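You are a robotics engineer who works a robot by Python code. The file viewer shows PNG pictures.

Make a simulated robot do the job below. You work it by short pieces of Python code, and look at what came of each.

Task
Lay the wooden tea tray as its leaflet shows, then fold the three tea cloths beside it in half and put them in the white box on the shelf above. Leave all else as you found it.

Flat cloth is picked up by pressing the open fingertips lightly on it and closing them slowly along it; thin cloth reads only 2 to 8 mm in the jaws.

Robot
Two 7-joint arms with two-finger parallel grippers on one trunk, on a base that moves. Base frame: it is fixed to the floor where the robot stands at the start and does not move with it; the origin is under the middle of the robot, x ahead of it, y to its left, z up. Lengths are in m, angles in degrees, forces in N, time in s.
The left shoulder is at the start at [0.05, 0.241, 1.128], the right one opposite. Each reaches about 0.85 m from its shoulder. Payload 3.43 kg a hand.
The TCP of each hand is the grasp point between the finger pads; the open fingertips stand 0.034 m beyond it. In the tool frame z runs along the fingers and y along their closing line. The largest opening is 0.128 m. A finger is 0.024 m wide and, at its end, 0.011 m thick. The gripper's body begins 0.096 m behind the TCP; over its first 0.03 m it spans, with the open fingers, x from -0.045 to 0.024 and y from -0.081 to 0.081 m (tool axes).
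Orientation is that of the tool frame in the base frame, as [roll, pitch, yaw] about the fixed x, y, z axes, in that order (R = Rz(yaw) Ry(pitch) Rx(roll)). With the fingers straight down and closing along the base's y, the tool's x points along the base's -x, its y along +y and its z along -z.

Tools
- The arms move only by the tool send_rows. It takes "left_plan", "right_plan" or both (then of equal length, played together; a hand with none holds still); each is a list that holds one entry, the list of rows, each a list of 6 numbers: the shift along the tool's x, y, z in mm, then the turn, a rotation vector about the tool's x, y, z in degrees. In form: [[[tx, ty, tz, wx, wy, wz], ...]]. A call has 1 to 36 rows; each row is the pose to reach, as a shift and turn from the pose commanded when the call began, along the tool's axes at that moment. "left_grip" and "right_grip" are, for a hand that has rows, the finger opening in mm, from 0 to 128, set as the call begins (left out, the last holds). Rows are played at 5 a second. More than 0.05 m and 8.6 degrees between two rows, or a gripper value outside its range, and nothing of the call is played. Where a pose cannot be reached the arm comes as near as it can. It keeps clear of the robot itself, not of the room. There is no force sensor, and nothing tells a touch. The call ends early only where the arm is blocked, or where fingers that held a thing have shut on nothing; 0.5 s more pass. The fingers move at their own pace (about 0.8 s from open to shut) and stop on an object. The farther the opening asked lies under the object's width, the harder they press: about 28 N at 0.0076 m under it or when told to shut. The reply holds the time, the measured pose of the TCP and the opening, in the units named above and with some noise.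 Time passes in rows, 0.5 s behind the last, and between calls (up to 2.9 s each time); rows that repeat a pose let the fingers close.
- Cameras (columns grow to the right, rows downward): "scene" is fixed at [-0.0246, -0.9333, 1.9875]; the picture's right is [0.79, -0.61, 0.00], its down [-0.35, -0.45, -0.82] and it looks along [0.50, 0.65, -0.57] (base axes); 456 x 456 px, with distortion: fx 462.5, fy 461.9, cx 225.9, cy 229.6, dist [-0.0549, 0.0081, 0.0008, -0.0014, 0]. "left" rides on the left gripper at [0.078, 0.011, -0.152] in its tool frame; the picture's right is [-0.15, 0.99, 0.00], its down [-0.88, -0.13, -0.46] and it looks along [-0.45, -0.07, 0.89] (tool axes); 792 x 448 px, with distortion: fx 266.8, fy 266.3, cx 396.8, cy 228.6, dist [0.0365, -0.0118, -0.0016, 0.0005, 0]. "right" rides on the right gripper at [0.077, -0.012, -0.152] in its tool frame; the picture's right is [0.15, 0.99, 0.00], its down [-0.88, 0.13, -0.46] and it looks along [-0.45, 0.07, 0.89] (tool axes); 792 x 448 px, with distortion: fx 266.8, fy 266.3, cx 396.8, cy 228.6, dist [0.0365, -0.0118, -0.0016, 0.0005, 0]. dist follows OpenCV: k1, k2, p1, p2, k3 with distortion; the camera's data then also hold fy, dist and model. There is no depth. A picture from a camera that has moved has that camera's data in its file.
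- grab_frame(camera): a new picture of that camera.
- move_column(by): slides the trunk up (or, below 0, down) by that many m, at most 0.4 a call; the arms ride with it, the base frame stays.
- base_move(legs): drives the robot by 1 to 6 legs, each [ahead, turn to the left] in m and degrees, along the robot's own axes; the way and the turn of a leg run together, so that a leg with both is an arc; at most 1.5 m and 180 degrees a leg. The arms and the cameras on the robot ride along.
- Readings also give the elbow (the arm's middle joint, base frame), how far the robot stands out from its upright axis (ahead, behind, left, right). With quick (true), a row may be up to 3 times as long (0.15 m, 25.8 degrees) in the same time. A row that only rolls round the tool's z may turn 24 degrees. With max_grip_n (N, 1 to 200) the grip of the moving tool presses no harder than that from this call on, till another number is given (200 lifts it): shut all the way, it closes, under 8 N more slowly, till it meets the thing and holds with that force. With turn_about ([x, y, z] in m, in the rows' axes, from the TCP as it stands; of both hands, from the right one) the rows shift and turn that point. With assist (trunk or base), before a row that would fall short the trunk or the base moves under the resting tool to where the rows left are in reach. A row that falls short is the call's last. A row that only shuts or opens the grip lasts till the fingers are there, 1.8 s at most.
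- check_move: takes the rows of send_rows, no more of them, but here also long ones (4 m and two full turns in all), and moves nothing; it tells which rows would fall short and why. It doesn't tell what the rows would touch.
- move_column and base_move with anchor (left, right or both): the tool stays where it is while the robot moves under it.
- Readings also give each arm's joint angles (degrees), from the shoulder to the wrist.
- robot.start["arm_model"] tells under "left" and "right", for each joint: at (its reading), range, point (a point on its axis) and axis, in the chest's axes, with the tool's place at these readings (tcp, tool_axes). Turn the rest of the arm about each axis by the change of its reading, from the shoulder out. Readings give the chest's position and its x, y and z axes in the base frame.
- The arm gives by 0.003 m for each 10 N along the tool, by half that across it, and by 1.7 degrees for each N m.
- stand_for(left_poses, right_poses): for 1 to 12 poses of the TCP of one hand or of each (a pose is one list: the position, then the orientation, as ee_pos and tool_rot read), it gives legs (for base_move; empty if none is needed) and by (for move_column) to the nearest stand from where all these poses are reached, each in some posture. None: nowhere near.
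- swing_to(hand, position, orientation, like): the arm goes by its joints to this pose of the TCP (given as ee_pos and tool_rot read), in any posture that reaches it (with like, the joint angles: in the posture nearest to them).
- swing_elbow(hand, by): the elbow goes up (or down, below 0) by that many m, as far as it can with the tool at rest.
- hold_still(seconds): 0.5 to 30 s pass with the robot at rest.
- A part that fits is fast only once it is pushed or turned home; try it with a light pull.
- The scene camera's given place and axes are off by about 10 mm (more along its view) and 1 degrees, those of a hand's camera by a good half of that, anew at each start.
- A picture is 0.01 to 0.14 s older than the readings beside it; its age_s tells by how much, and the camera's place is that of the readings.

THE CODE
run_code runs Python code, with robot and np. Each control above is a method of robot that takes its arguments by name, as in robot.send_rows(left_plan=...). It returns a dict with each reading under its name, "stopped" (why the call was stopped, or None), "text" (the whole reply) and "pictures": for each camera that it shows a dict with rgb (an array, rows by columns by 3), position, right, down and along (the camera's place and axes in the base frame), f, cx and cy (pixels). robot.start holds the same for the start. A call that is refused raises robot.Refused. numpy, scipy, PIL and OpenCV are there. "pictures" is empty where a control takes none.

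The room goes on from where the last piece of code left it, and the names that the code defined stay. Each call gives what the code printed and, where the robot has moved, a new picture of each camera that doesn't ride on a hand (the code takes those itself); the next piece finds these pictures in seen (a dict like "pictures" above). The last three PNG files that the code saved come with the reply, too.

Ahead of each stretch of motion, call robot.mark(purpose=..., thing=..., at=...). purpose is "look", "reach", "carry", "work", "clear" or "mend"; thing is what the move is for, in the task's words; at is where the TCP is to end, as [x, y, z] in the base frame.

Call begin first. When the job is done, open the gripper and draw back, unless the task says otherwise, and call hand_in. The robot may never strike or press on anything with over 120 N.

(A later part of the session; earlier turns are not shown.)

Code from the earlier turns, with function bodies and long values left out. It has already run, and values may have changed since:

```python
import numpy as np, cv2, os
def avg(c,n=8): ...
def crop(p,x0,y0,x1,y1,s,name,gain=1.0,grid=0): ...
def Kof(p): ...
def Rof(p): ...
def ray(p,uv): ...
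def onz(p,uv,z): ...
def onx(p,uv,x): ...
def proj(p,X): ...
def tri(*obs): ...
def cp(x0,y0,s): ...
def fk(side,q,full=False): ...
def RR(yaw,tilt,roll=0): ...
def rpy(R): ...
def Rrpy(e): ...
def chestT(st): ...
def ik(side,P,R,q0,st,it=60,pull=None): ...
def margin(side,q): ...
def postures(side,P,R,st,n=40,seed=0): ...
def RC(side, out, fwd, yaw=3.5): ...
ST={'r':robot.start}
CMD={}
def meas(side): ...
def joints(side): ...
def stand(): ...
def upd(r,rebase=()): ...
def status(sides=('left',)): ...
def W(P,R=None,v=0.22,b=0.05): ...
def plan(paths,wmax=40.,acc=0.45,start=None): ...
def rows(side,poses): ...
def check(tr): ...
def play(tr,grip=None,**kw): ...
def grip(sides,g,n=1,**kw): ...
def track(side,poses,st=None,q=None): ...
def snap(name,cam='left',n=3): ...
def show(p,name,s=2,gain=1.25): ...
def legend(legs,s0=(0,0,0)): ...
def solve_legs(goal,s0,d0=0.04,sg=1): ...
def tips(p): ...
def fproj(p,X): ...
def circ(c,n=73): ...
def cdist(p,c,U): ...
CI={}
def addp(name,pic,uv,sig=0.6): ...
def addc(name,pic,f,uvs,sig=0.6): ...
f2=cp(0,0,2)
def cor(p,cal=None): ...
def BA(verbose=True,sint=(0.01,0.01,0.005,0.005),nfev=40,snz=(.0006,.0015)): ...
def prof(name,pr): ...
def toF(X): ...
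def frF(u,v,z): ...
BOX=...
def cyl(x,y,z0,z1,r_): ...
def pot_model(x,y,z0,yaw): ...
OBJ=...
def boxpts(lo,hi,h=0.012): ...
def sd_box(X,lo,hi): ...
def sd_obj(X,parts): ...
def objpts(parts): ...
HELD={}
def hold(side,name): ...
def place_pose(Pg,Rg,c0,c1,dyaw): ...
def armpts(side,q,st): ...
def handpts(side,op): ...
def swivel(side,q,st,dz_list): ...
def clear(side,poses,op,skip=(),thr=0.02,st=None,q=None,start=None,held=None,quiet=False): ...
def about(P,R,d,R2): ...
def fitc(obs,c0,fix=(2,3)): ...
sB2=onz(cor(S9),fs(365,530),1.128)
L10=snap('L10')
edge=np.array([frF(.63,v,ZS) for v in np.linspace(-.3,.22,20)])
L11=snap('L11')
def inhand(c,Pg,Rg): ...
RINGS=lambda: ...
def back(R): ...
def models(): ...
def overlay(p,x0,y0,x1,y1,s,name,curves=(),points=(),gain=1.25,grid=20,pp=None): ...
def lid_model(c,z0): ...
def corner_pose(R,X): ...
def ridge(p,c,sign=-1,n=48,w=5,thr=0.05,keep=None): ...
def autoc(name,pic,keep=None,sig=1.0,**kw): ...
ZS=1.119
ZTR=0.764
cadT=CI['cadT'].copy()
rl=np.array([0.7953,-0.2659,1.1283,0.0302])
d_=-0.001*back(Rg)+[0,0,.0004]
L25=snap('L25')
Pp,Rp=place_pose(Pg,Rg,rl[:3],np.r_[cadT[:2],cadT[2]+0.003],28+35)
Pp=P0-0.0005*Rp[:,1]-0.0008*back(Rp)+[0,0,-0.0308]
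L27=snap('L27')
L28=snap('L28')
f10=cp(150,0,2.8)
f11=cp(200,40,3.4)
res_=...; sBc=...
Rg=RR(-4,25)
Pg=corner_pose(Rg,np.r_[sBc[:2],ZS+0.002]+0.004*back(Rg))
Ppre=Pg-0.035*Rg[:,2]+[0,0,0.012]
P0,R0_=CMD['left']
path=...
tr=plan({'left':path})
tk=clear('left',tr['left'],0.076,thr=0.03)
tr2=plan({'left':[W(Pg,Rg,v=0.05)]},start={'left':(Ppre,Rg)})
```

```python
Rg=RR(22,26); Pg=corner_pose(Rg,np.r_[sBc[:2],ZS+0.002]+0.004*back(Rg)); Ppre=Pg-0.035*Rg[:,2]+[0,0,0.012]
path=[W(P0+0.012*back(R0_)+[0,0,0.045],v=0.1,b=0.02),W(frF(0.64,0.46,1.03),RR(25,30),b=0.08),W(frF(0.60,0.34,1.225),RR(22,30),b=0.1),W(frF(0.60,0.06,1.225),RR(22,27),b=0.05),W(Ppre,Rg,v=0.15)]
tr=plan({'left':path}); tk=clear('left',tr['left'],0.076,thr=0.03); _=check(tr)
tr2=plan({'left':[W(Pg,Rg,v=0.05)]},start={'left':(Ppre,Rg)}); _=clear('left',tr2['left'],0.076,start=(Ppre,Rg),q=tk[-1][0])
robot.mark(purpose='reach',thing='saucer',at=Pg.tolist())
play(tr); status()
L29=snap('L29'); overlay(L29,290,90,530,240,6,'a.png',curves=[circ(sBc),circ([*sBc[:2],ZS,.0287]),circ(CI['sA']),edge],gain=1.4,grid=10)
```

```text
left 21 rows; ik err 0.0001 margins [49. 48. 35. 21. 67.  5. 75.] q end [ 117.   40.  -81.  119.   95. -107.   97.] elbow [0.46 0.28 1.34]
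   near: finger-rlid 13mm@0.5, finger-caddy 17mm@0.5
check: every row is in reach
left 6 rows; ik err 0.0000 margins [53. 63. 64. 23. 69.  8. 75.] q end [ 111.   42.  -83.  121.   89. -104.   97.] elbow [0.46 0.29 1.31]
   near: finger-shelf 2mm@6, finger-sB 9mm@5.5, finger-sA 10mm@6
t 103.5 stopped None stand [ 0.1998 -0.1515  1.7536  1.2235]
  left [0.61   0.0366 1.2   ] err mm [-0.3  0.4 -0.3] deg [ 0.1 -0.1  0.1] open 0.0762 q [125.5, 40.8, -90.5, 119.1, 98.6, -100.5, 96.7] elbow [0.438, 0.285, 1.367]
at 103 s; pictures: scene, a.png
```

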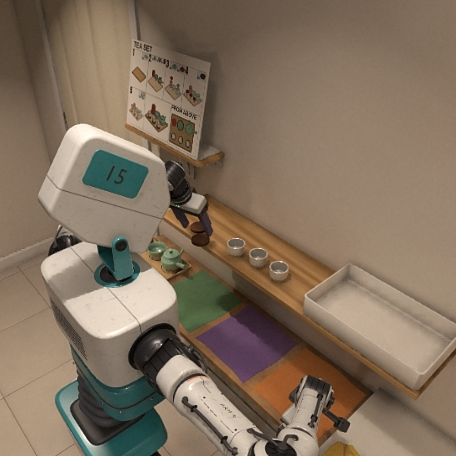

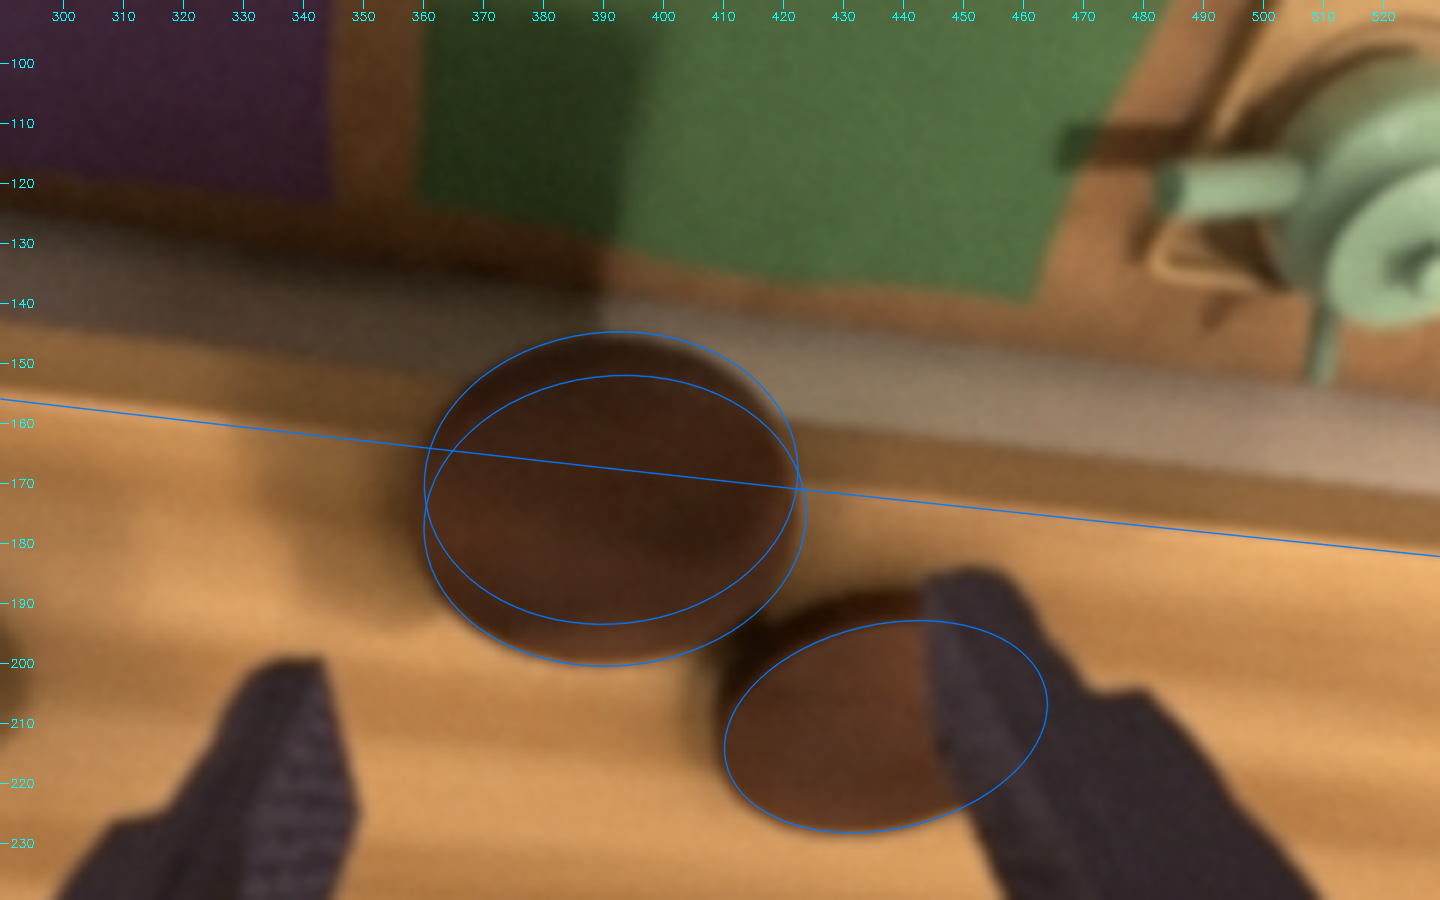

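```python
d_=-0.0009*Rg[:,1]; Pg=Pg+d_; sBc[:3]+=d_
play(plan({'left':[W(Pg,Rg,v=0.05)]}),70); status()
grip(['left'],0,max_grip_n=12); status()
L30=snap('L30'); overlay(L30,290,110,530,260,6,'a.png',curves=[circ(sBc),circ([*sBc[:2],ZS,.0287]),circ(CI['sA']),edge],gain=1.5,grid=10)
_=hold('left','sB')
for yw in (35,50,62,70):
    Pp,Rp=place_pose(Pg,Rg,np.r_[sBc[:2],ZS],np.r_[CI['rL'][:2],ZTR],yw-22); s0=(Pp+[0,0,.04],Rp)
    _=clear('left',plan({'left':[W(Pp,Rp,v=.05)]},start={'left':s0})['left'],0.066,start=s0,q=np.array([90,77,-112,67,84,-43,50.]),skip=('board',))
```

```text
t 105.0 stopped None stand [ 0.1999 -0.1515  1.7479  1.2235]
  left [0.625  0.0413 1.1567] err mm [ 0.1  0.2 -0.1] deg [ 0.1 -0.1  0.1] open 0.07 q [120.4, 42.0, -93.6, 121.5, 92.0, -96.7, 97.6] elbow [0.447, 0.29, 1.345]
t 106.5 stopped None stand [ 0.1998 -0.1515  1.7479  1.2235]
  left [0.625  0.0412 1.1566] err mm [ 0.1  0.1 -0.2] deg [ 0.1 -0.1  0.1] open 0.0568 q [120.3, 42.0, -93.6, 121.4, 92.0, -96.7, 97.6] elbow [0.447, 0.29, 1.345]
left 5 rows; ik err 0.0001 margins [ 85.  58.  26.  63.  85.  81. 133.] q end [  80.   84. -121.   77.   79.  -27.   39.] elbow [0.28 0.4  1.2 ]
   near: finger-trayL 2mm@5, held-trayL 16mm@3.5, finger-trayF 19mm@5
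left 5 rows; ik err 0.0001 margins [ 84.  61.  25.  61.  97.  74. 106.] q end [  81.   82. -122.   78.   67.  -35.   66.] elbow [0.29 0.4  1.2 ]
   near: finger-trayL 3mm@5, finger-trayF 13mm@5, held-trayL 17mm@3.5
left 5 rows; ik err 0.0000 margins [ 84.  64.  26.  62. 100.  68.  91.] q end [  81.   79. -121.   78.   64.  -41.   81.] elbow [0.31 0.39 1.2 ]
   near: finger-trayL 8mm@5, finger-trayF 9mm@5, held-trayL 17mm@3.5
left 5 rows; ik err 0.0000 margins [ 84.  66.  26.  63. 100.  64.  83.] q end [  81.   77. -121.   76.   64.  -45.   89.] elbow [0.32 0.39 1.2 ]
   near: finger-trayF 7mm@5, finger-trayL 12mm@5, held-trayL 17mm@3.5
at 107 s; pictures: scene, a.png
```

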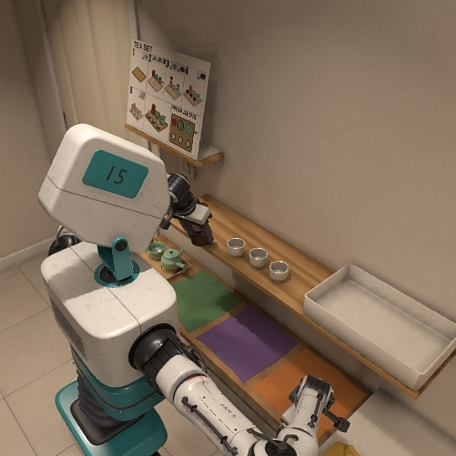

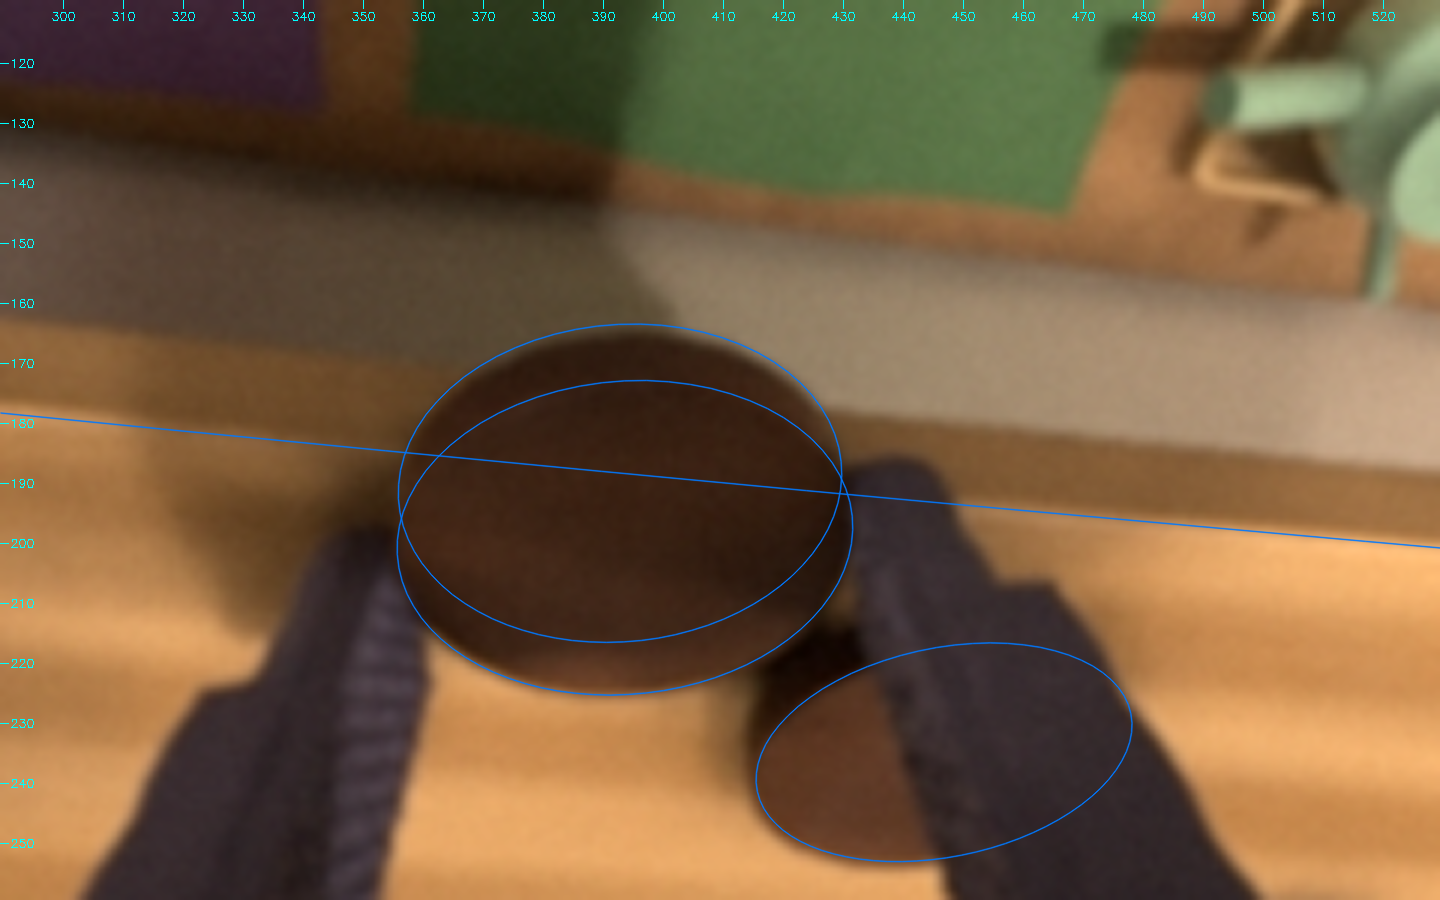

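```python
DROP=0.354
Pp,Rp=place_pose(Pg,Rg,np.r_[sBc[:2],ZS],np.r_[CI['rL'][:2],ZS-DROP],62-22)
path=[W(Pg+[-0.004,0,0.045],v=0.13,b=0.02),W(frF(0.60,0.20,1.205),RR(28,26),b=0.06),W(frF(0.60,0.44,1.15),RR(42,26),b=0.1),W(Pp+[0,0,0.14],Rp,b=0.05),W(Pp+[0,0,0.04],Rp,v=0.18)]
tr=plan({'left':path}); tk=clear('left',tr['left'],0.057,thr=0.025); _=check(tr)
robot.mark(purpose='carry',thing='saucer',at=Pp.tolist())
play(tr); status()
L31=snap('L31'); overlay(L31,100,40,560,320,3.3,'a.png',curves=RINGS()+[inhand(sBc,Pg,Rg)],gain=1.2)
```

```text
left 21 rows; ik err 0.0000 margins [41. 50. 17. 21. 67.  8. 75.] q end [  96.   83. -130.   83.   65.  -47.   78.] elbow [0.29 0.4  1.22]
   near: held-shelf 4mm@0.5, finger-shelf 6mm@0.5, held-sA 11mm@0.5, finger-sA 12mm@0.5
check: every row is in reach
t 111.1 stopped None stand [ 0.1999 -0.1515  1.7479  1.2222]
  left [0.5874 0.5266 0.8426] err mm [-0.2  0.6 -0.2] deg [ 0.3 -0.1 -0.2] open 0.0568 q [89.1, 83.7, -121.2, 83.1, 63.6, -47.9, 77.0] elbow [0.284, 0.399, 1.211]
at 111 s; pictures: scene, a.png
```

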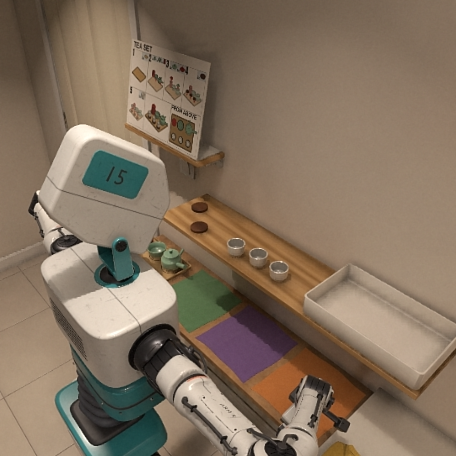

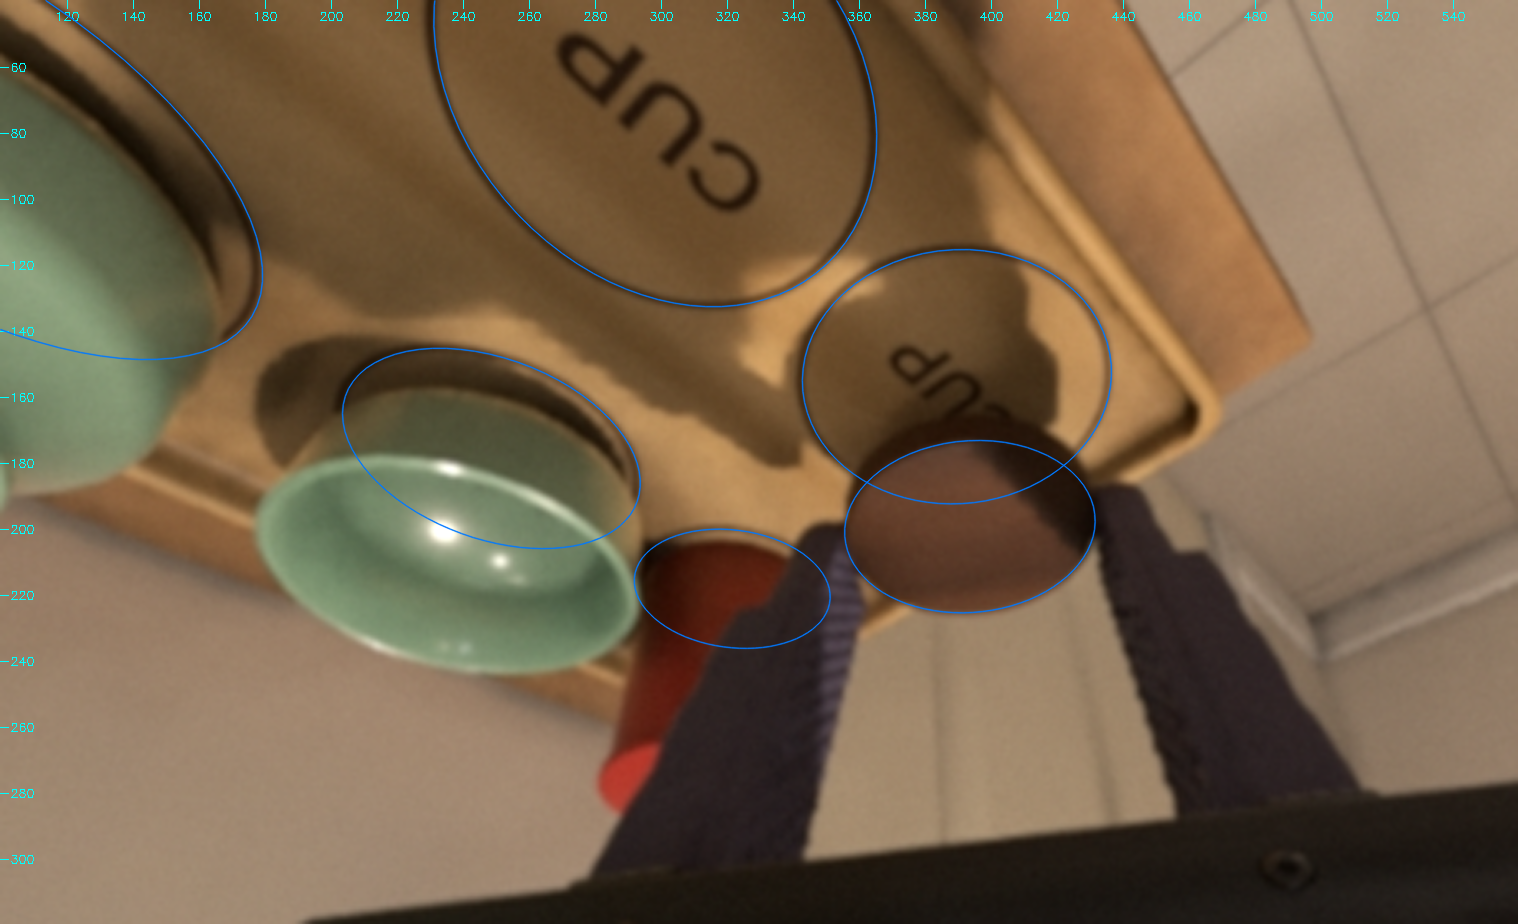

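```python
play(plan({'left':[W(Pp,Rp,v=0.05)]})); status()
robot.mark(purpose='clear',thing='saucer',at=Pp.tolist())
grip(['left'],68); status(); HELD.pop('left')
sL=np.r_[CI['rL'][:2],sBc[2]-DROP,.0287]; OBJ['sL']=[cyl(*sL[:2],ZTR,sL[2],.029)]
L32=snap('L32'); overlay(L32,290,110,530,260,5,'a.png',curves=RINGS()+[circ(sL)],gain=1.3,grid=10)
sc=CI['sA'].copy()
Rg=RR(15,27); Pg=corner_pose(Rg,np.r_[sc[:2],ZS+0.0025]+0.004*back(Rg)); Ppre=Pg-0.035*Rg[:,2]+[0,0,0.012]
P0,R0_=CMD['left']
path=[W(P0+0.005*back(R0_)+[0,0,0.05],v=0.1,b=0.02),W(frF(0.60,0.46,1.0),RR(45,27),b=0.08),W(frF(0.60,0.36,1.22),RR(25,27),b=0.1),W(frF(0.63,0.12,1.225),RR(15,27),b=0.05),W(Ppre,Rg,v=0.15)]
tr=plan({'left':path}); tk=clear('left',tr['left'],0.068,thr=0.03); _=check(tr)
tr2=plan({'left':[W(Pg,Rg,v=0.05)]},start={'left':(Ppre,Rg)}); _=clear('left',tr2['left'],0.068,start=(Ppre,Rg),q=tk[-1][0])
```

```text
t 112.4 stopped None stand [ 0.1999 -0.1515  1.7479  1.2222]
  left [0.5872 0.5267 0.8022] err mm [-0.4  0.7 -0.6] deg [ 0.3 -0.1 -0.2] open 0.0568 q [82.8, 79.0, -122.9, 78.2, 63.5, -40.9, 81.3] elbow [0.307, 0.394, 1.202]
t 113.3 stopped None stand [ 0.1998 -0.1515  1.7479  1.2222]
  left [0.5877 0.5263 0.8031] err mm [0.1 0.3 0.3] deg [-0.1  0.3 -0.2] open 0.0677 q [82.9, 78.9, -122.8, 77.9, 64.6, -41.3, 80.2] elbow [0.308, 0.394, 1.202]
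left 21 rows; ik err 0.0002 margins [50. 46. 24. 26. 71.  7. 91.] q end [ 115.   52.  -81.  117.   90. -103.   77.] elbow [0.42 0.33 1.31]
   near: finger-sL 5mm@0.5, finger-trayF 9mm@0.5, finger-trayL 10mm@0.5, finger-board 12mm@0.5
check: every row is in reach
left 6 rows; ik err 0.0000 margins [55. 75. 63. 26. 74. 13. 95.] q end [110.  53. -84. 118.  84. -98.  77.] elbow [0.42 0.33 1.29]
   near: finger-shelf 2mm@6, finger-sA 5mm@5.5
at 113 s; pictures: scene, a.png
```

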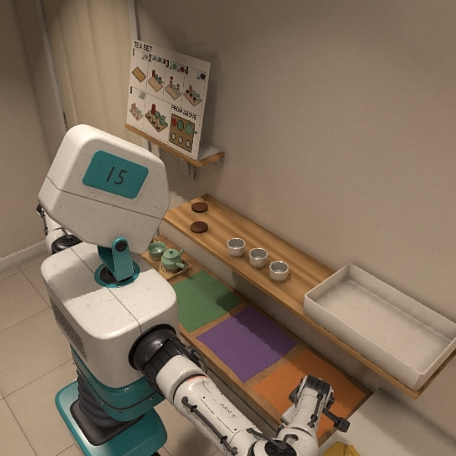

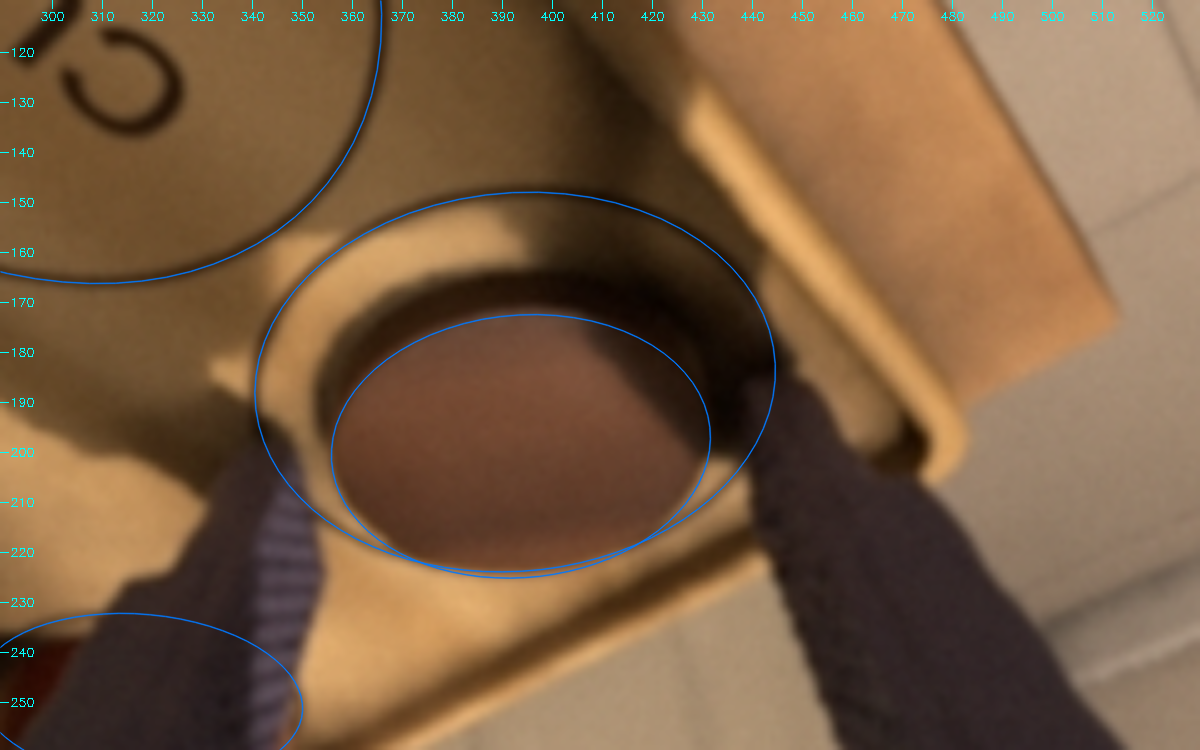

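```python
robot.mark(purpose='reach',thing='saucer',at=Pg.tolist())
play(tr); status()
L33=snap('L33'); overlay(L33,300,110,560,260,5.5,'a.png',curves=[circ(sc),circ(CI['sC'])],gain=1.4,grid=10)
show(L33,'b.png')
```

```text
t 117.8 stopped None stand [ 0.1998 -0.1515  1.7536  1.2231]
  left [0.6442 0.0974 1.2005] err mm [-0.5  0.5  0.1] deg [-0.1  0.1  0.3] open 0.0677 q [114.4, 51.7, -80.7, 116.9, 89.9, -103.0, 76.9] elbow [0.423, 0.328, 1.312]
at 118 s; pictures: scene, a.png, b.png
```

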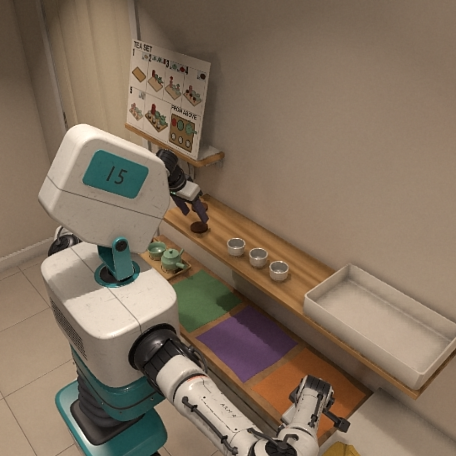

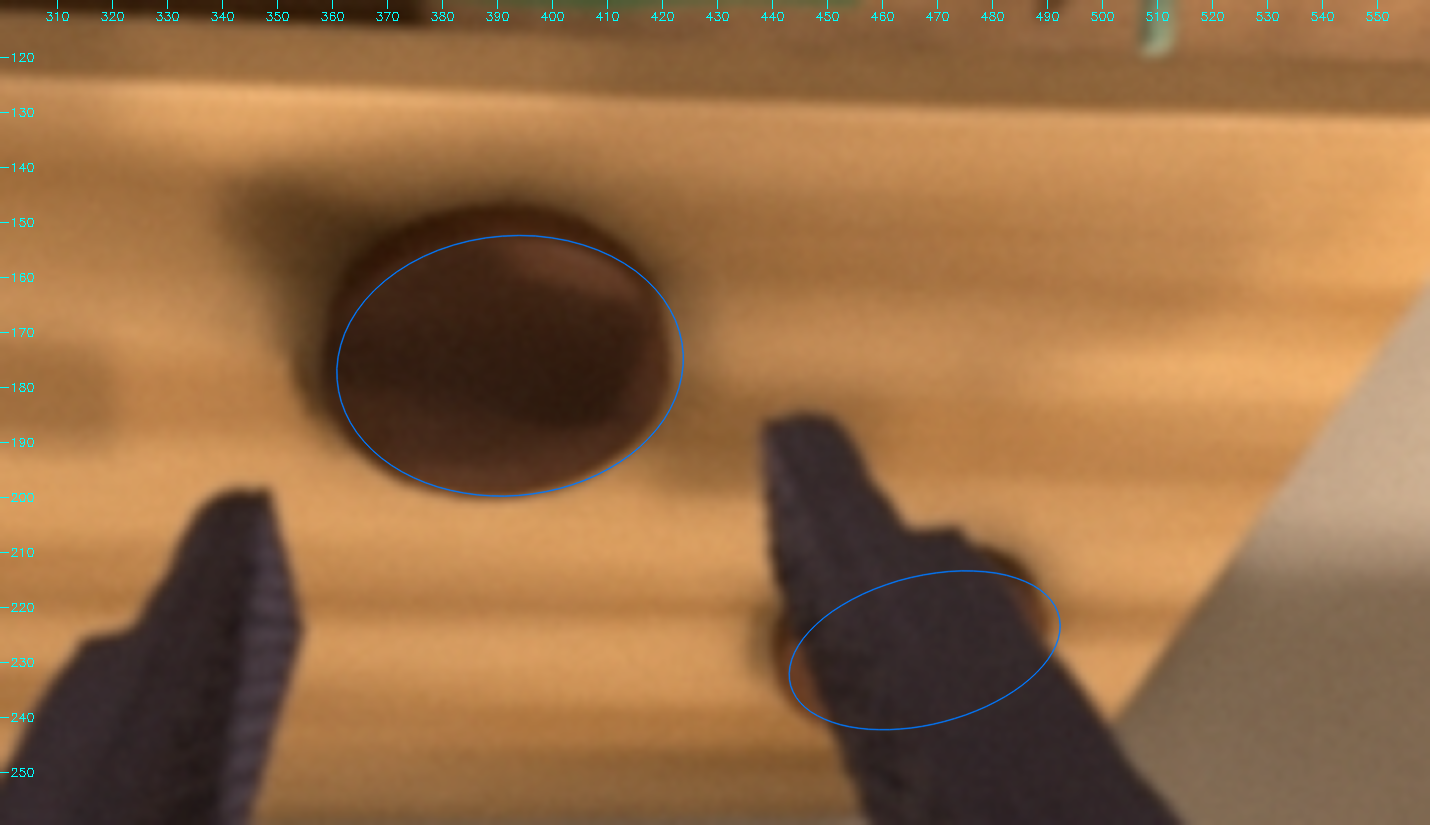

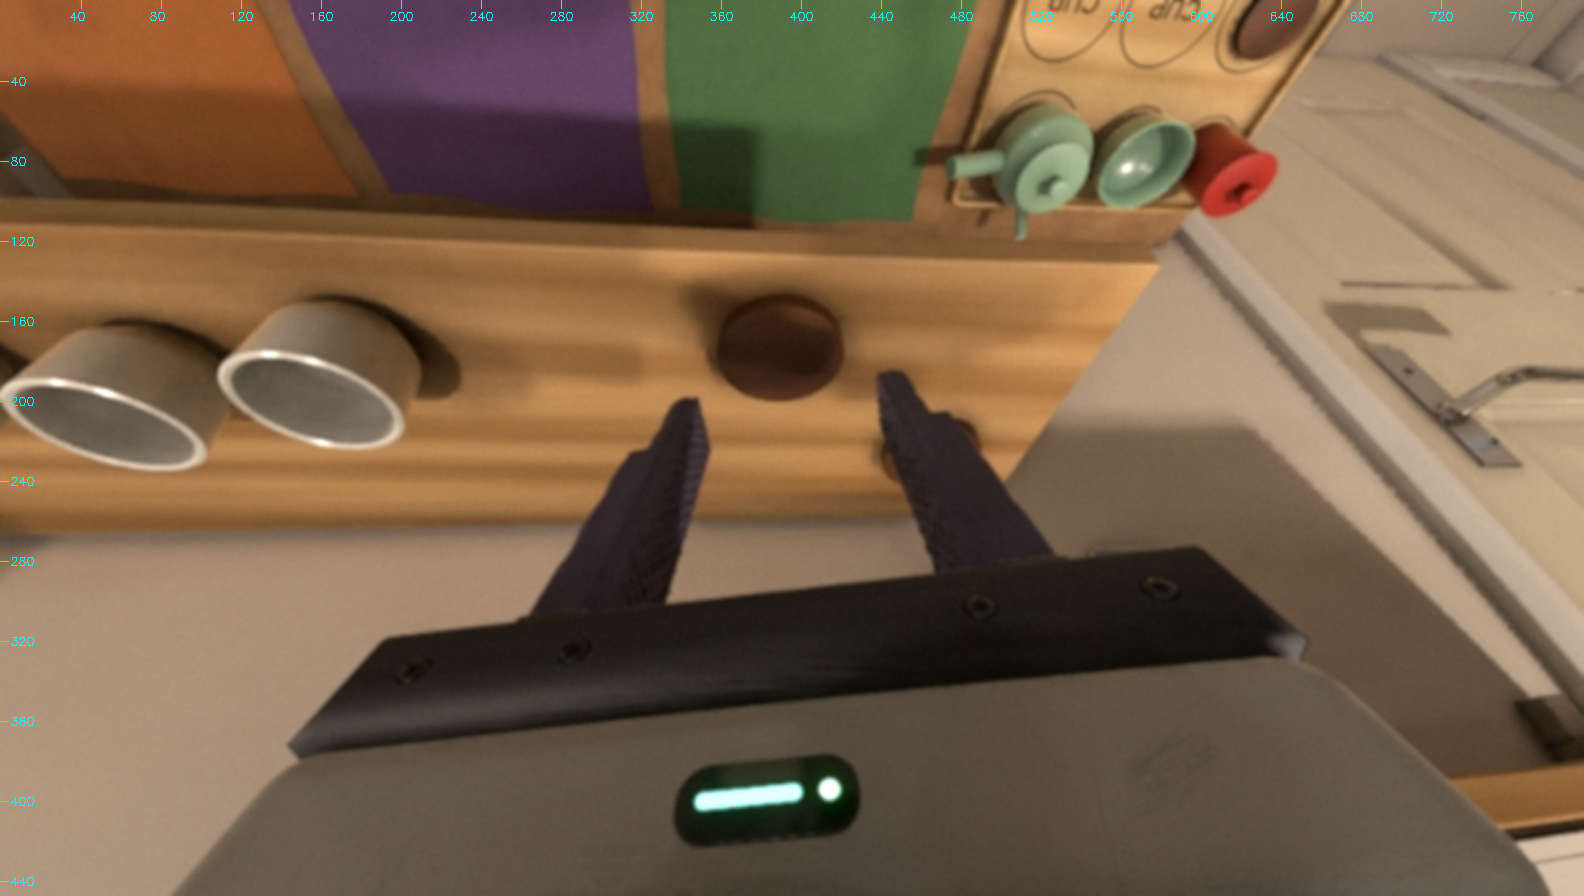

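```python
c33=cor(L33); print('ledge front edge',toF(onz(c33,f2(1540,828),1.319)),toF(onz(c33,f2(1520,775),1.301)))
d_=-0.0015*Rg[:,1]; Pg=Pg+d_; sc[:3]+=d_
play(plan({'left':[W(Pg,Rg,v=0.05)]}),72); status()
grip(['left'],0,max_grip_n=12); status()
_=hold('left','sA')
Pp,Rp=place_pose(Pg,Rg,np.r_[sc[:2],ZS],np.r_[CI['rM'][:2],ZS-DROP-0.0003],40-15)
path=[W(Pg+[-0.004,0,0.045],v=0.13,b=0.02),W(frF(0.61,0.22,1.205),RR(22,27),b=0.06),W(frF(0.60,0.41,1.15),RR(32,27),b=0.1),W(Pp+[0,0,0.14],Rp,b=0.05),W(Pp+[0,0,0.04],Rp,v=0.18)]
tr=plan({'left':path}); tk=clear('left',tr['left'],0.057,thr=0.025); _=check(tr)
s0=tr['left'][-1]; _=clear('left',plan({'left':[W(Pp,Rp,v=.05)]},start={'left':s0})['left'],0.068,start=s0,q=tk[-1][0],skip=('board',))
if 0.054<ST['r']['left_opening']<0.06:
    robot.mark(purpose='carry',thing='saucer',at=Pp.tolist())
    play(tr); status()
    L34=snap('L34'); overlay(L34,150,40,610,320,3.3,'a.png',curves=RINGS()+[inhand(sc,Pg,Rg),circ(sL)],gain=1.2)
```

```text
ledge front edge [0.6964 0.2912 1.319 ] [0.8422 0.4962 1.301 ]
t 119.4 stopped None stand [ 0.1999 -0.1515  1.7479  1.2231]
  left [0.6607 0.0999 1.1569] err mm [ 0.3  0.3 -0.3] deg [-0.1  0.1  0.3] open 0.0717 q [108.9, 52.9, -83.2, 118.4, 84.0, -98.3, 77.1] elbow [0.426, 0.332, 1.291]
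t 121.0 stopped None stand [ 0.1999 -0.1515  1.7479  1.2231]
  left [0.6606 0.0999 1.1573] err mm [0.2 0.3 0.1] deg [-0.1  0.1  0.3] open 0.0564 q [108.9, 52.9, -83.2, 118.4, 84.0, -98.3, 77.0] elbow [0.426, 0.332, 1.291]
left 19 rows; ik err 0.0001 margins [54. 47. 28. 24. 74.  9. 95.] q end [  87.   89. -119.  100.   53.  -45.   70.] elbow [0.25 0.4  1.21]
   near: held-shelf 4mm@0.5, finger-shelf 7mm@0.5
check: every row is in reach
left 5 rows; ik err 0.0001 margins [ 84.  58.  25.  44. 111.  71.  94.] q end [  82.   84. -122.   96.   49.  -38.   78.] elbow [0.28 0.4  1.21]
   near: finger-sL 15mm@5, finger-trayF 16mm@5
t 125.4 stopped None stand [ 0.1999 -0.1515  1.7479  1.2223]
  left [0.5897 0.4393 0.8428] err mm [-0.4 -0.1 -0.1] deg [-0.1  0.2  0. ] open 0.0563 q [80.8, 89.3, -112.6, 100.4, 53.8, -45.2, 69.9] elbow [0.254, 0.401, 1.211]
at 125 s; pictures: scene, a.png
```

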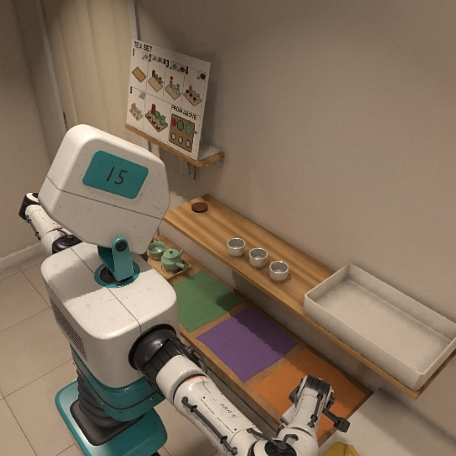

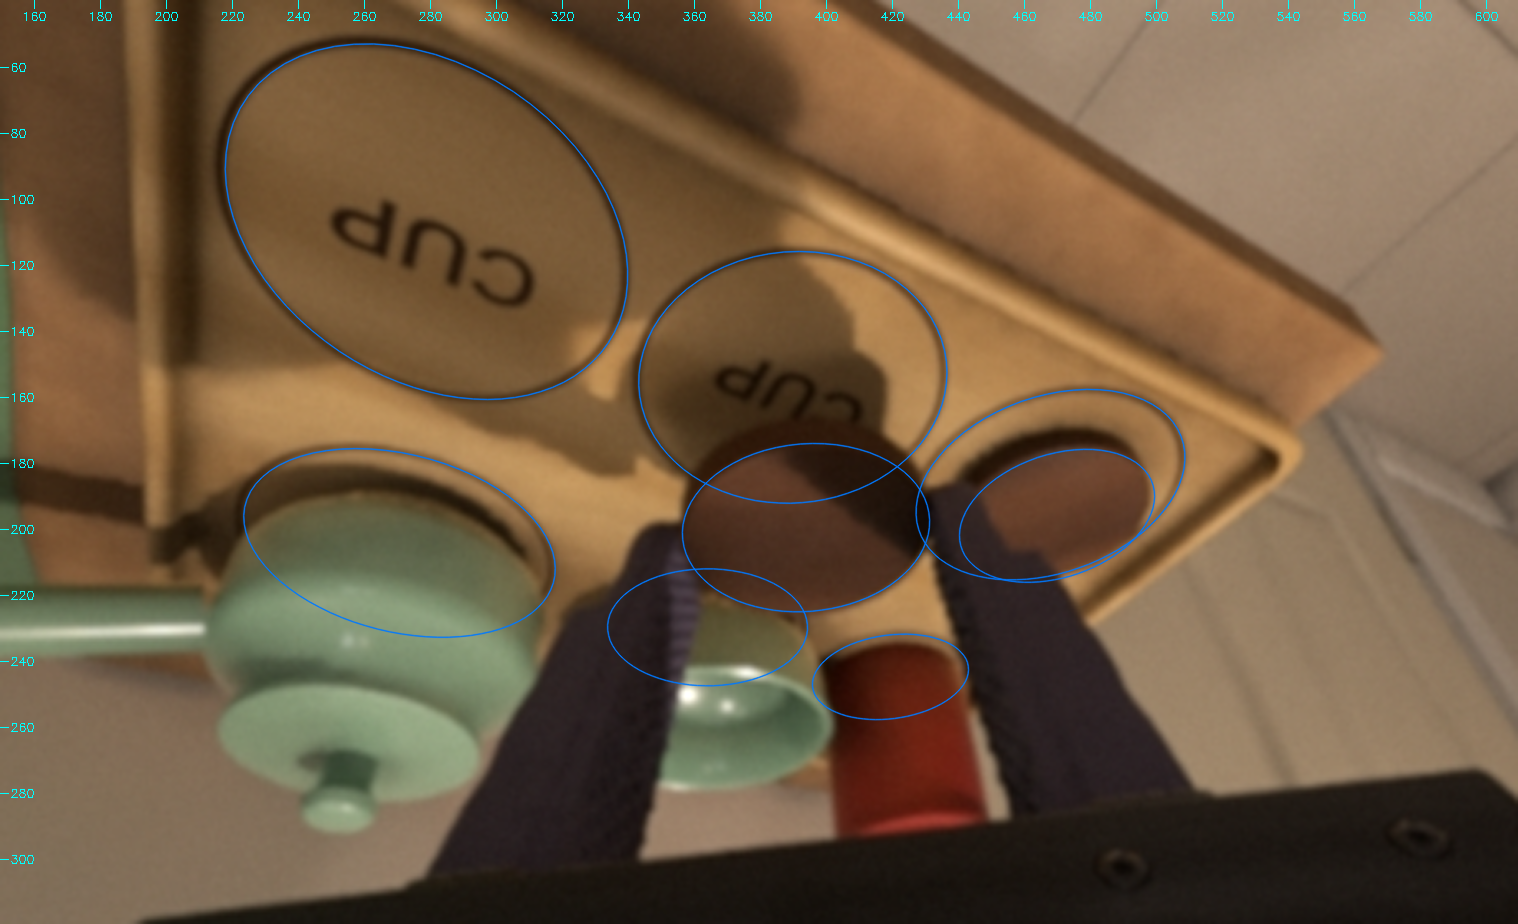

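```python
play(plan({'left':[W(Pp,Rp,v=0.05)]})); status()
robot.mark(purpose='clear',thing='saucer',at=Pp.tolist())
grip(['left'],72); status(); HELD.pop('left')
sM=np.r_[CI['rM'][:2],sc[2]-DROP,.0287]; OBJ['sM']=[cyl(*sM[:2],ZTR,sM[2],.029)]
L35=snap('L35'); overlay(L35,290,110,530,260,5,'a.png',curves=RINGS()+[circ(sM),circ(sL)],gain=1.3,grid=10)
_h2=handpts
def handpts(side,op):
    H=_h2(side,op); H['lump']=(boxpts([-.062,-.03,-.19],[-.03,.03,-.135]),0); return H
sc=CI['sC'].copy(); sc[1]-=0.001
Rg=RR(6,41); Pg=corner_pose(Rg,np.r_[sc[:2],ZS+0.0025]+0.001*back(Rg)); Ppre=Pg-0.05*Rg[:,2]
P0,R0_=CMD['left']
path=[W(P0+0.005*back(R0_)+[0,0,0.05],v=0.1,b=0.02),W(frF(0.60,0.42,1.0),RR(30,30),b=0.08),W(frF(0.60,0.35,1.21),RR(18,37),b=0.1),W(frF(0.65,0.17,1.215),RR(6,41),b=0.05),W(Ppre,Rg,v=0.13)]
tr=plan({'left':path}); tk=clear('left',tr['left'],0.072,thr=0.03); _=check(tr)
tr2=plan({'left':[W(Pg,Rg,v=0.05)]},start={'left':(Ppre,Rg)}); _=clear('left',tr2['left'],0.072,start=(Ppre,Rg),q=tk[-1][0],thr=.03)
```

```text
t 126.7 stopped None stand [ 0.1998 -0.1516  1.7479  1.2229]
  left [0.5904 0.4396 0.8033] err mm [0.3 0.2 0.4] deg [-0.1  0.1  0. ] open 0.0563 q [79.8, 84.4, -119.4, 95.7, 49.4, -38.7, 77.0] elbow [0.278, 0.399, 1.205]
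t 127.3 stopped None stand [ 0.1998 -0.1515  1.7479  1.2229]
  left [0.5903 0.4397 0.8033] err mm [0.2 0.3 0.4] deg [-0.1  0.  -0. ] open 0.0722 q [79.8, 84.4, -119.4, 95.6, 49.5, -38.7, 76.9] elbow [0.278, 0.399, 1.205]
left 18 rows; ik err 0.0001 margins [60. 41. 28. 19. 80. 23. 95.] q end [105.  71. -77. 119.  75. -86.  51.] elbow [0.35 0.38 1.26]
   near: finger-sM 7mm@0.5, finger-board 13mm@0.5, finger-sL 16mm@0.5, finger-trayF 16mm@0.5, body-ledge 43mm@18, body-leaflet 54mm@18, lump-ledge 57mm@18
check: every row is in reach
left 6 rows; ik err 0.0000 margins [ 65.  76.  67.  25.  89.  30. 121.] q end [100.  69. -80. 115.  70. -79.  51.] elbow [0.36 0.38 1.25]
   near: finger-shelf 2mm@6, finger-sC 6mm@6, lump-ledge 22mm@6, body-ledge 34mm@3, lump-leaflet 35mm@6, wrist-ledge 50mm@6, body-bracket 50mm@6, body-leaflet 52mm@1.5
at 127 s; pictures: scene, a.png
```

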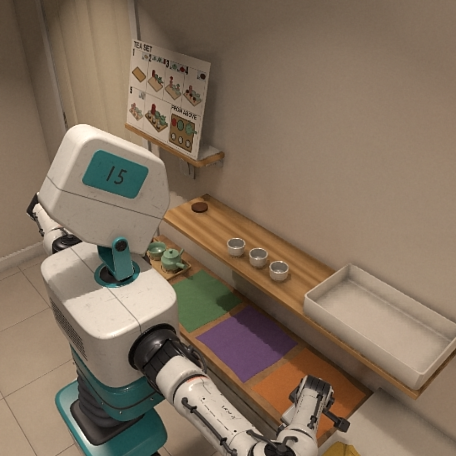

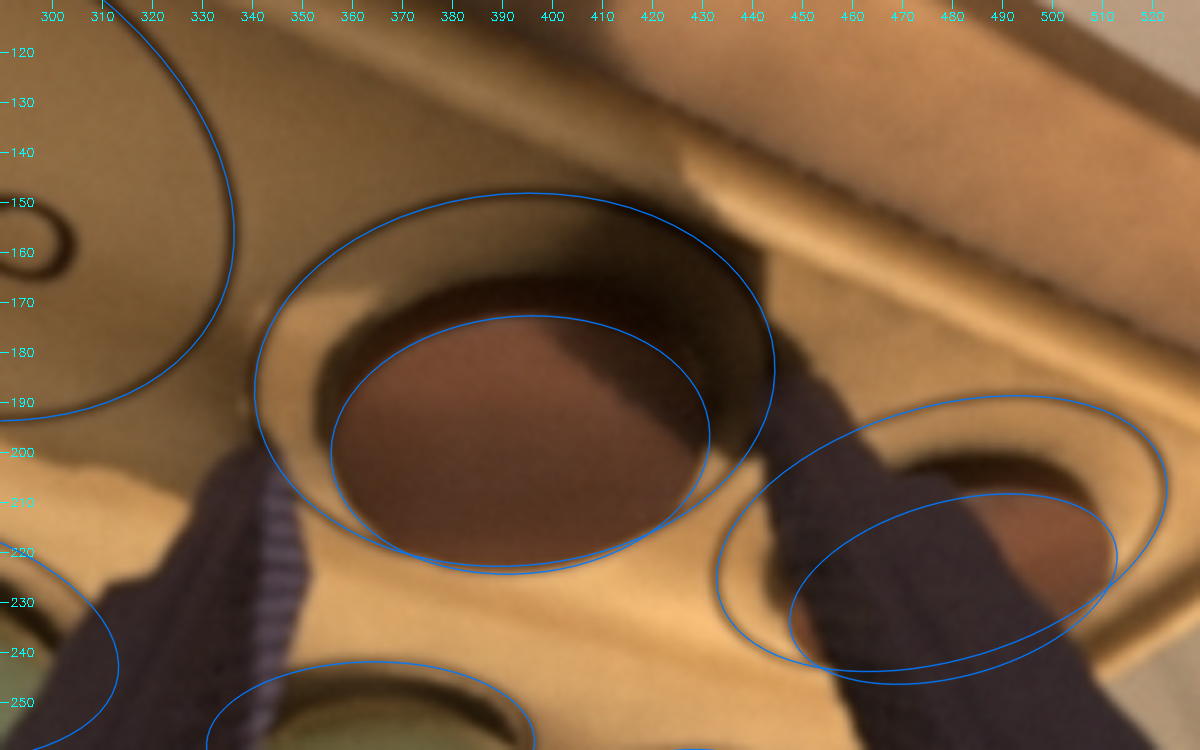

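```python
robot.mark(purpose='reach',thing='saucer',at=Pg.tolist())
play(tr); status()
L36=snap('L36'); overlay(L36,300,110,500,250,6,'a.png',curves=[circ(sc)],gain=1.4,grid=10)
P,R=CMD['left']; H=handpts('left',.072)
def wire(lo,hi,T):
    c=np.array([[x,y,z] for x in(lo[0],hi[0]) for y in(lo[1],hi[1]) for z in(lo[2],hi[2])]); c=T(c)
    return [c[[i,j]] for i in range(8) for j in range(i) if bin(i^j).count('1')==1]
Tt=lambda c:c@R.T+P; Tf=lambda c:np.array([frF(*x) for x in c])
overlay(snap('S36','scene',6),140,130,240,230,12,'b.png',curves=wire([-.062,-.03,-.19],[-.03,.03,-.135],Tt)+wire([-.045,-.081,-.126],[.024,.081,-.096],Tt)+wire(*BOX['ledge'],Tf),gain=1.4)
```

```text
t 131.5 stopped None stand [ 0.1999 -0.1515  1.7479  1.2227]
  left [0.6949 0.1965 1.1932] err mm [0.5 0.6 0.4] deg [-0.2 -0.  -0.1] open 0.0722 q [106.7, 71.2, -79.0, 118.8, 75.7, -85.1, 51.1] elbow [0.346, 0.381, 1.26]
at 132 s; pictures: scene, a.png, b.png
```

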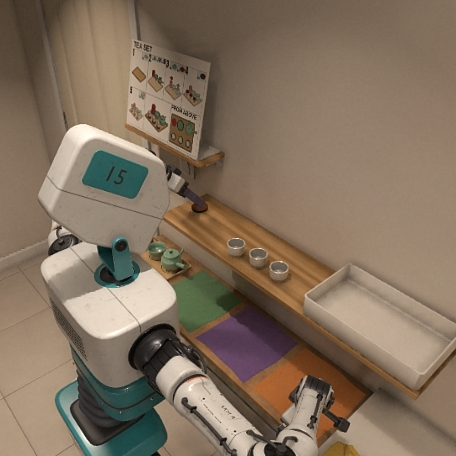

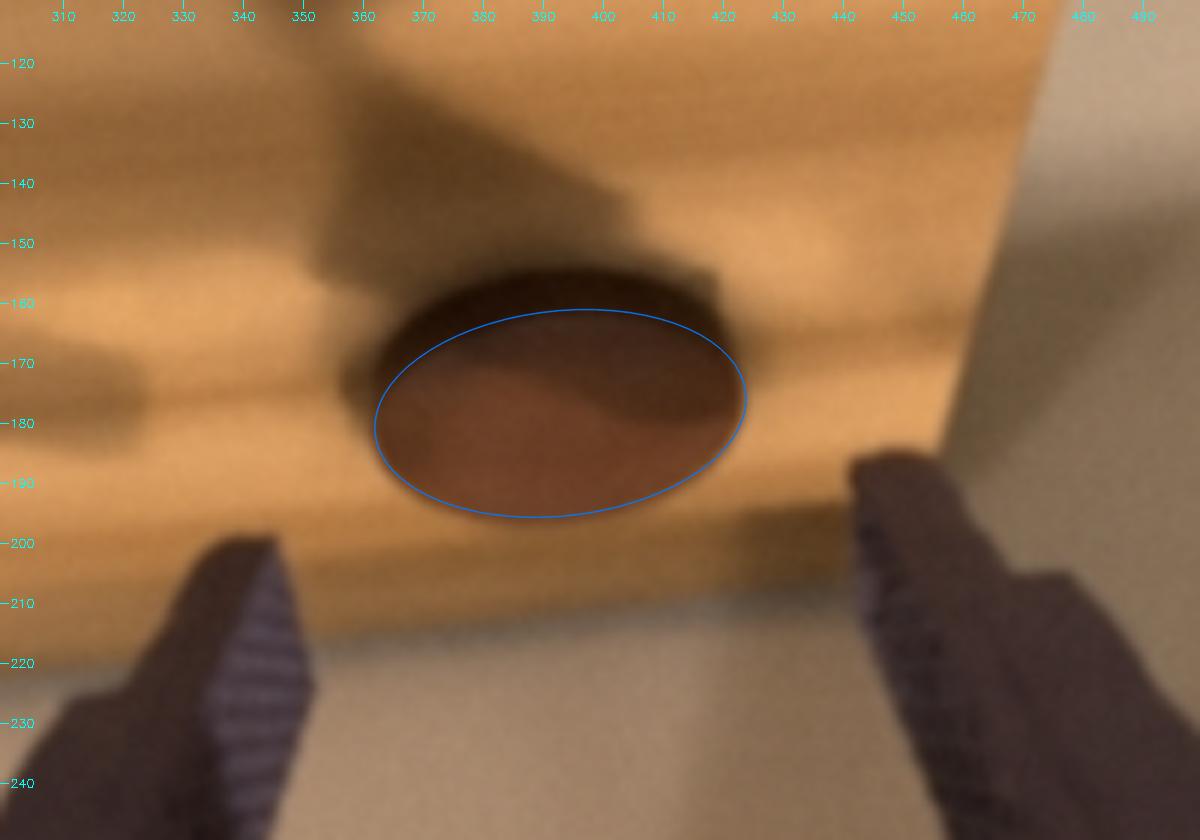

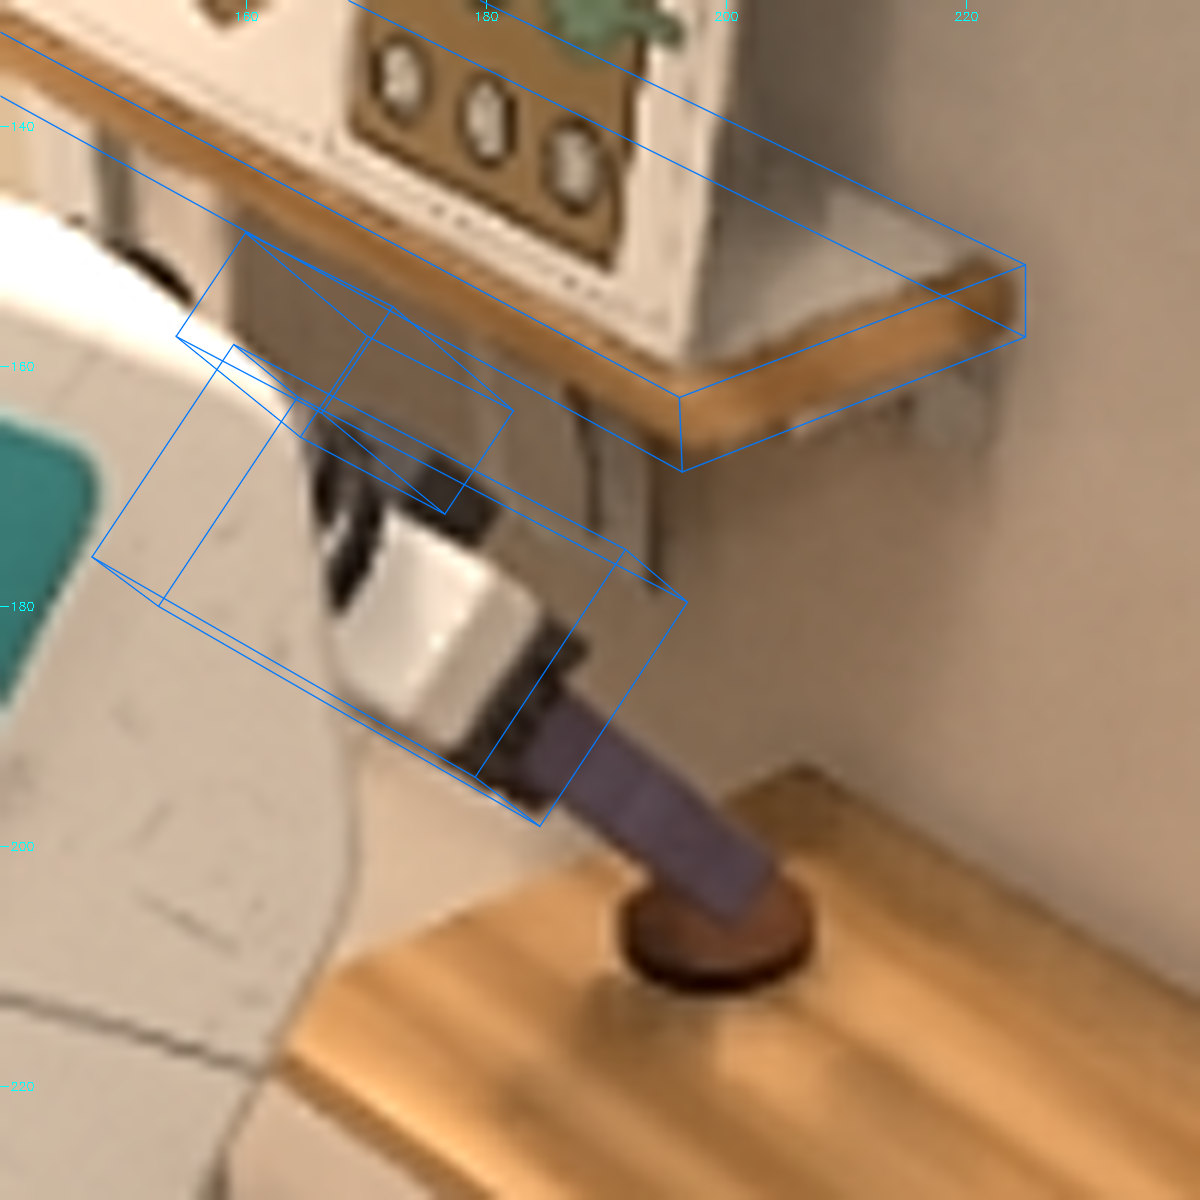

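```python
play(plan({'left':[W(Pg,Rg,v=0.05)]})); status()
grip(['left'],0,max_grip_n=12); status()
L37=snap('L37'); overlay(L37,300,130,500,260,5,'b.png',curves=[circ(sc)],gain=1.4,grid=10)
_=hold('left','sC')
Pp,Rp=place_pose(Pg,Rg,np.r_[sc[:2],ZS],np.r_[CI['rR'][:2],ZS-DROP-0.0003],56-6)
path=[W(Pg-0.05*Rg[:,2],v=0.11,b=0.02),W(frF(0.63,0.25,1.205),RR(12,41),b=0.06),W(frF(0.59,0.40,1.13),RR(30,41),b=0.1),W(Pp+[-0.005,0.02,0.14],RR(50,41),b=0.05),W(Pp+[0,0,0.04],Rp,v=0.16)]
tr=plan({'left':path}); tk=clear('left',tr['left'],0.057,thr=0.025); _=check(tr)
s0=tr['left'][-1]; _=clear('left',plan({'left':[W(Pp,Rp,v=.05)]},start={'left':s0})['left'],0.067,start=s0,q=tk[-1][0],skip=('board',))
```

```text
t 133.1 stopped None stand [ 0.1999 -0.1515  1.7479  1.2227]
  left [0.7276 0.2003 1.1552] err mm [0.5 0.9 0.2] deg [-0.2 -0.  -0. ] open 0.0722 q [101.2, 69.4, -81.6, 115.0, 70.3, -78.7, 50.6] elbow [0.358, 0.378, 1.25]
t 134.5 stopped None stand [ 0.1998 -0.1515  1.7479  1.2227]
  left [0.7277 0.2003 1.1551] err mm [0.6 0.9 0.1] deg [-0.2 -0.  -0. ] open 0.057 q [101.1, 69.4, -81.6, 115.0, 70.2, -78.7, 50.6] elbow [0.358, 0.378, 1.25]
left 18 rows; ik err 0.0002 margins [61. 38. 29. 15. 84. 27. 49.] q end [  77.   74. -118.  116.   25.  -74.  123.] elbow [0.33 0.39 1.19]
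   near: held-shelf 3mm@0.5, finger-shelf 6mm@0.5, body-shelf 20mm@13.5, lump-ledge 25mm@0.5, body-ledge 34mm@0.5, lump-leaflet 36mm@0.5
check: every row is in reach
left 5 rows; ik err 0.0000 margins [ 93.  73.  27.  28. 140.  42.  44.] q end [  73.   70. -120.  110.   21.  -70.  128.] elbow [0.35 0.38 1.18]
   near: finger-trayR 9mm@5, finger-trayF 9mm@5, held-trayR 16mm@4
at 135 s; pictures: scene, b.png
```

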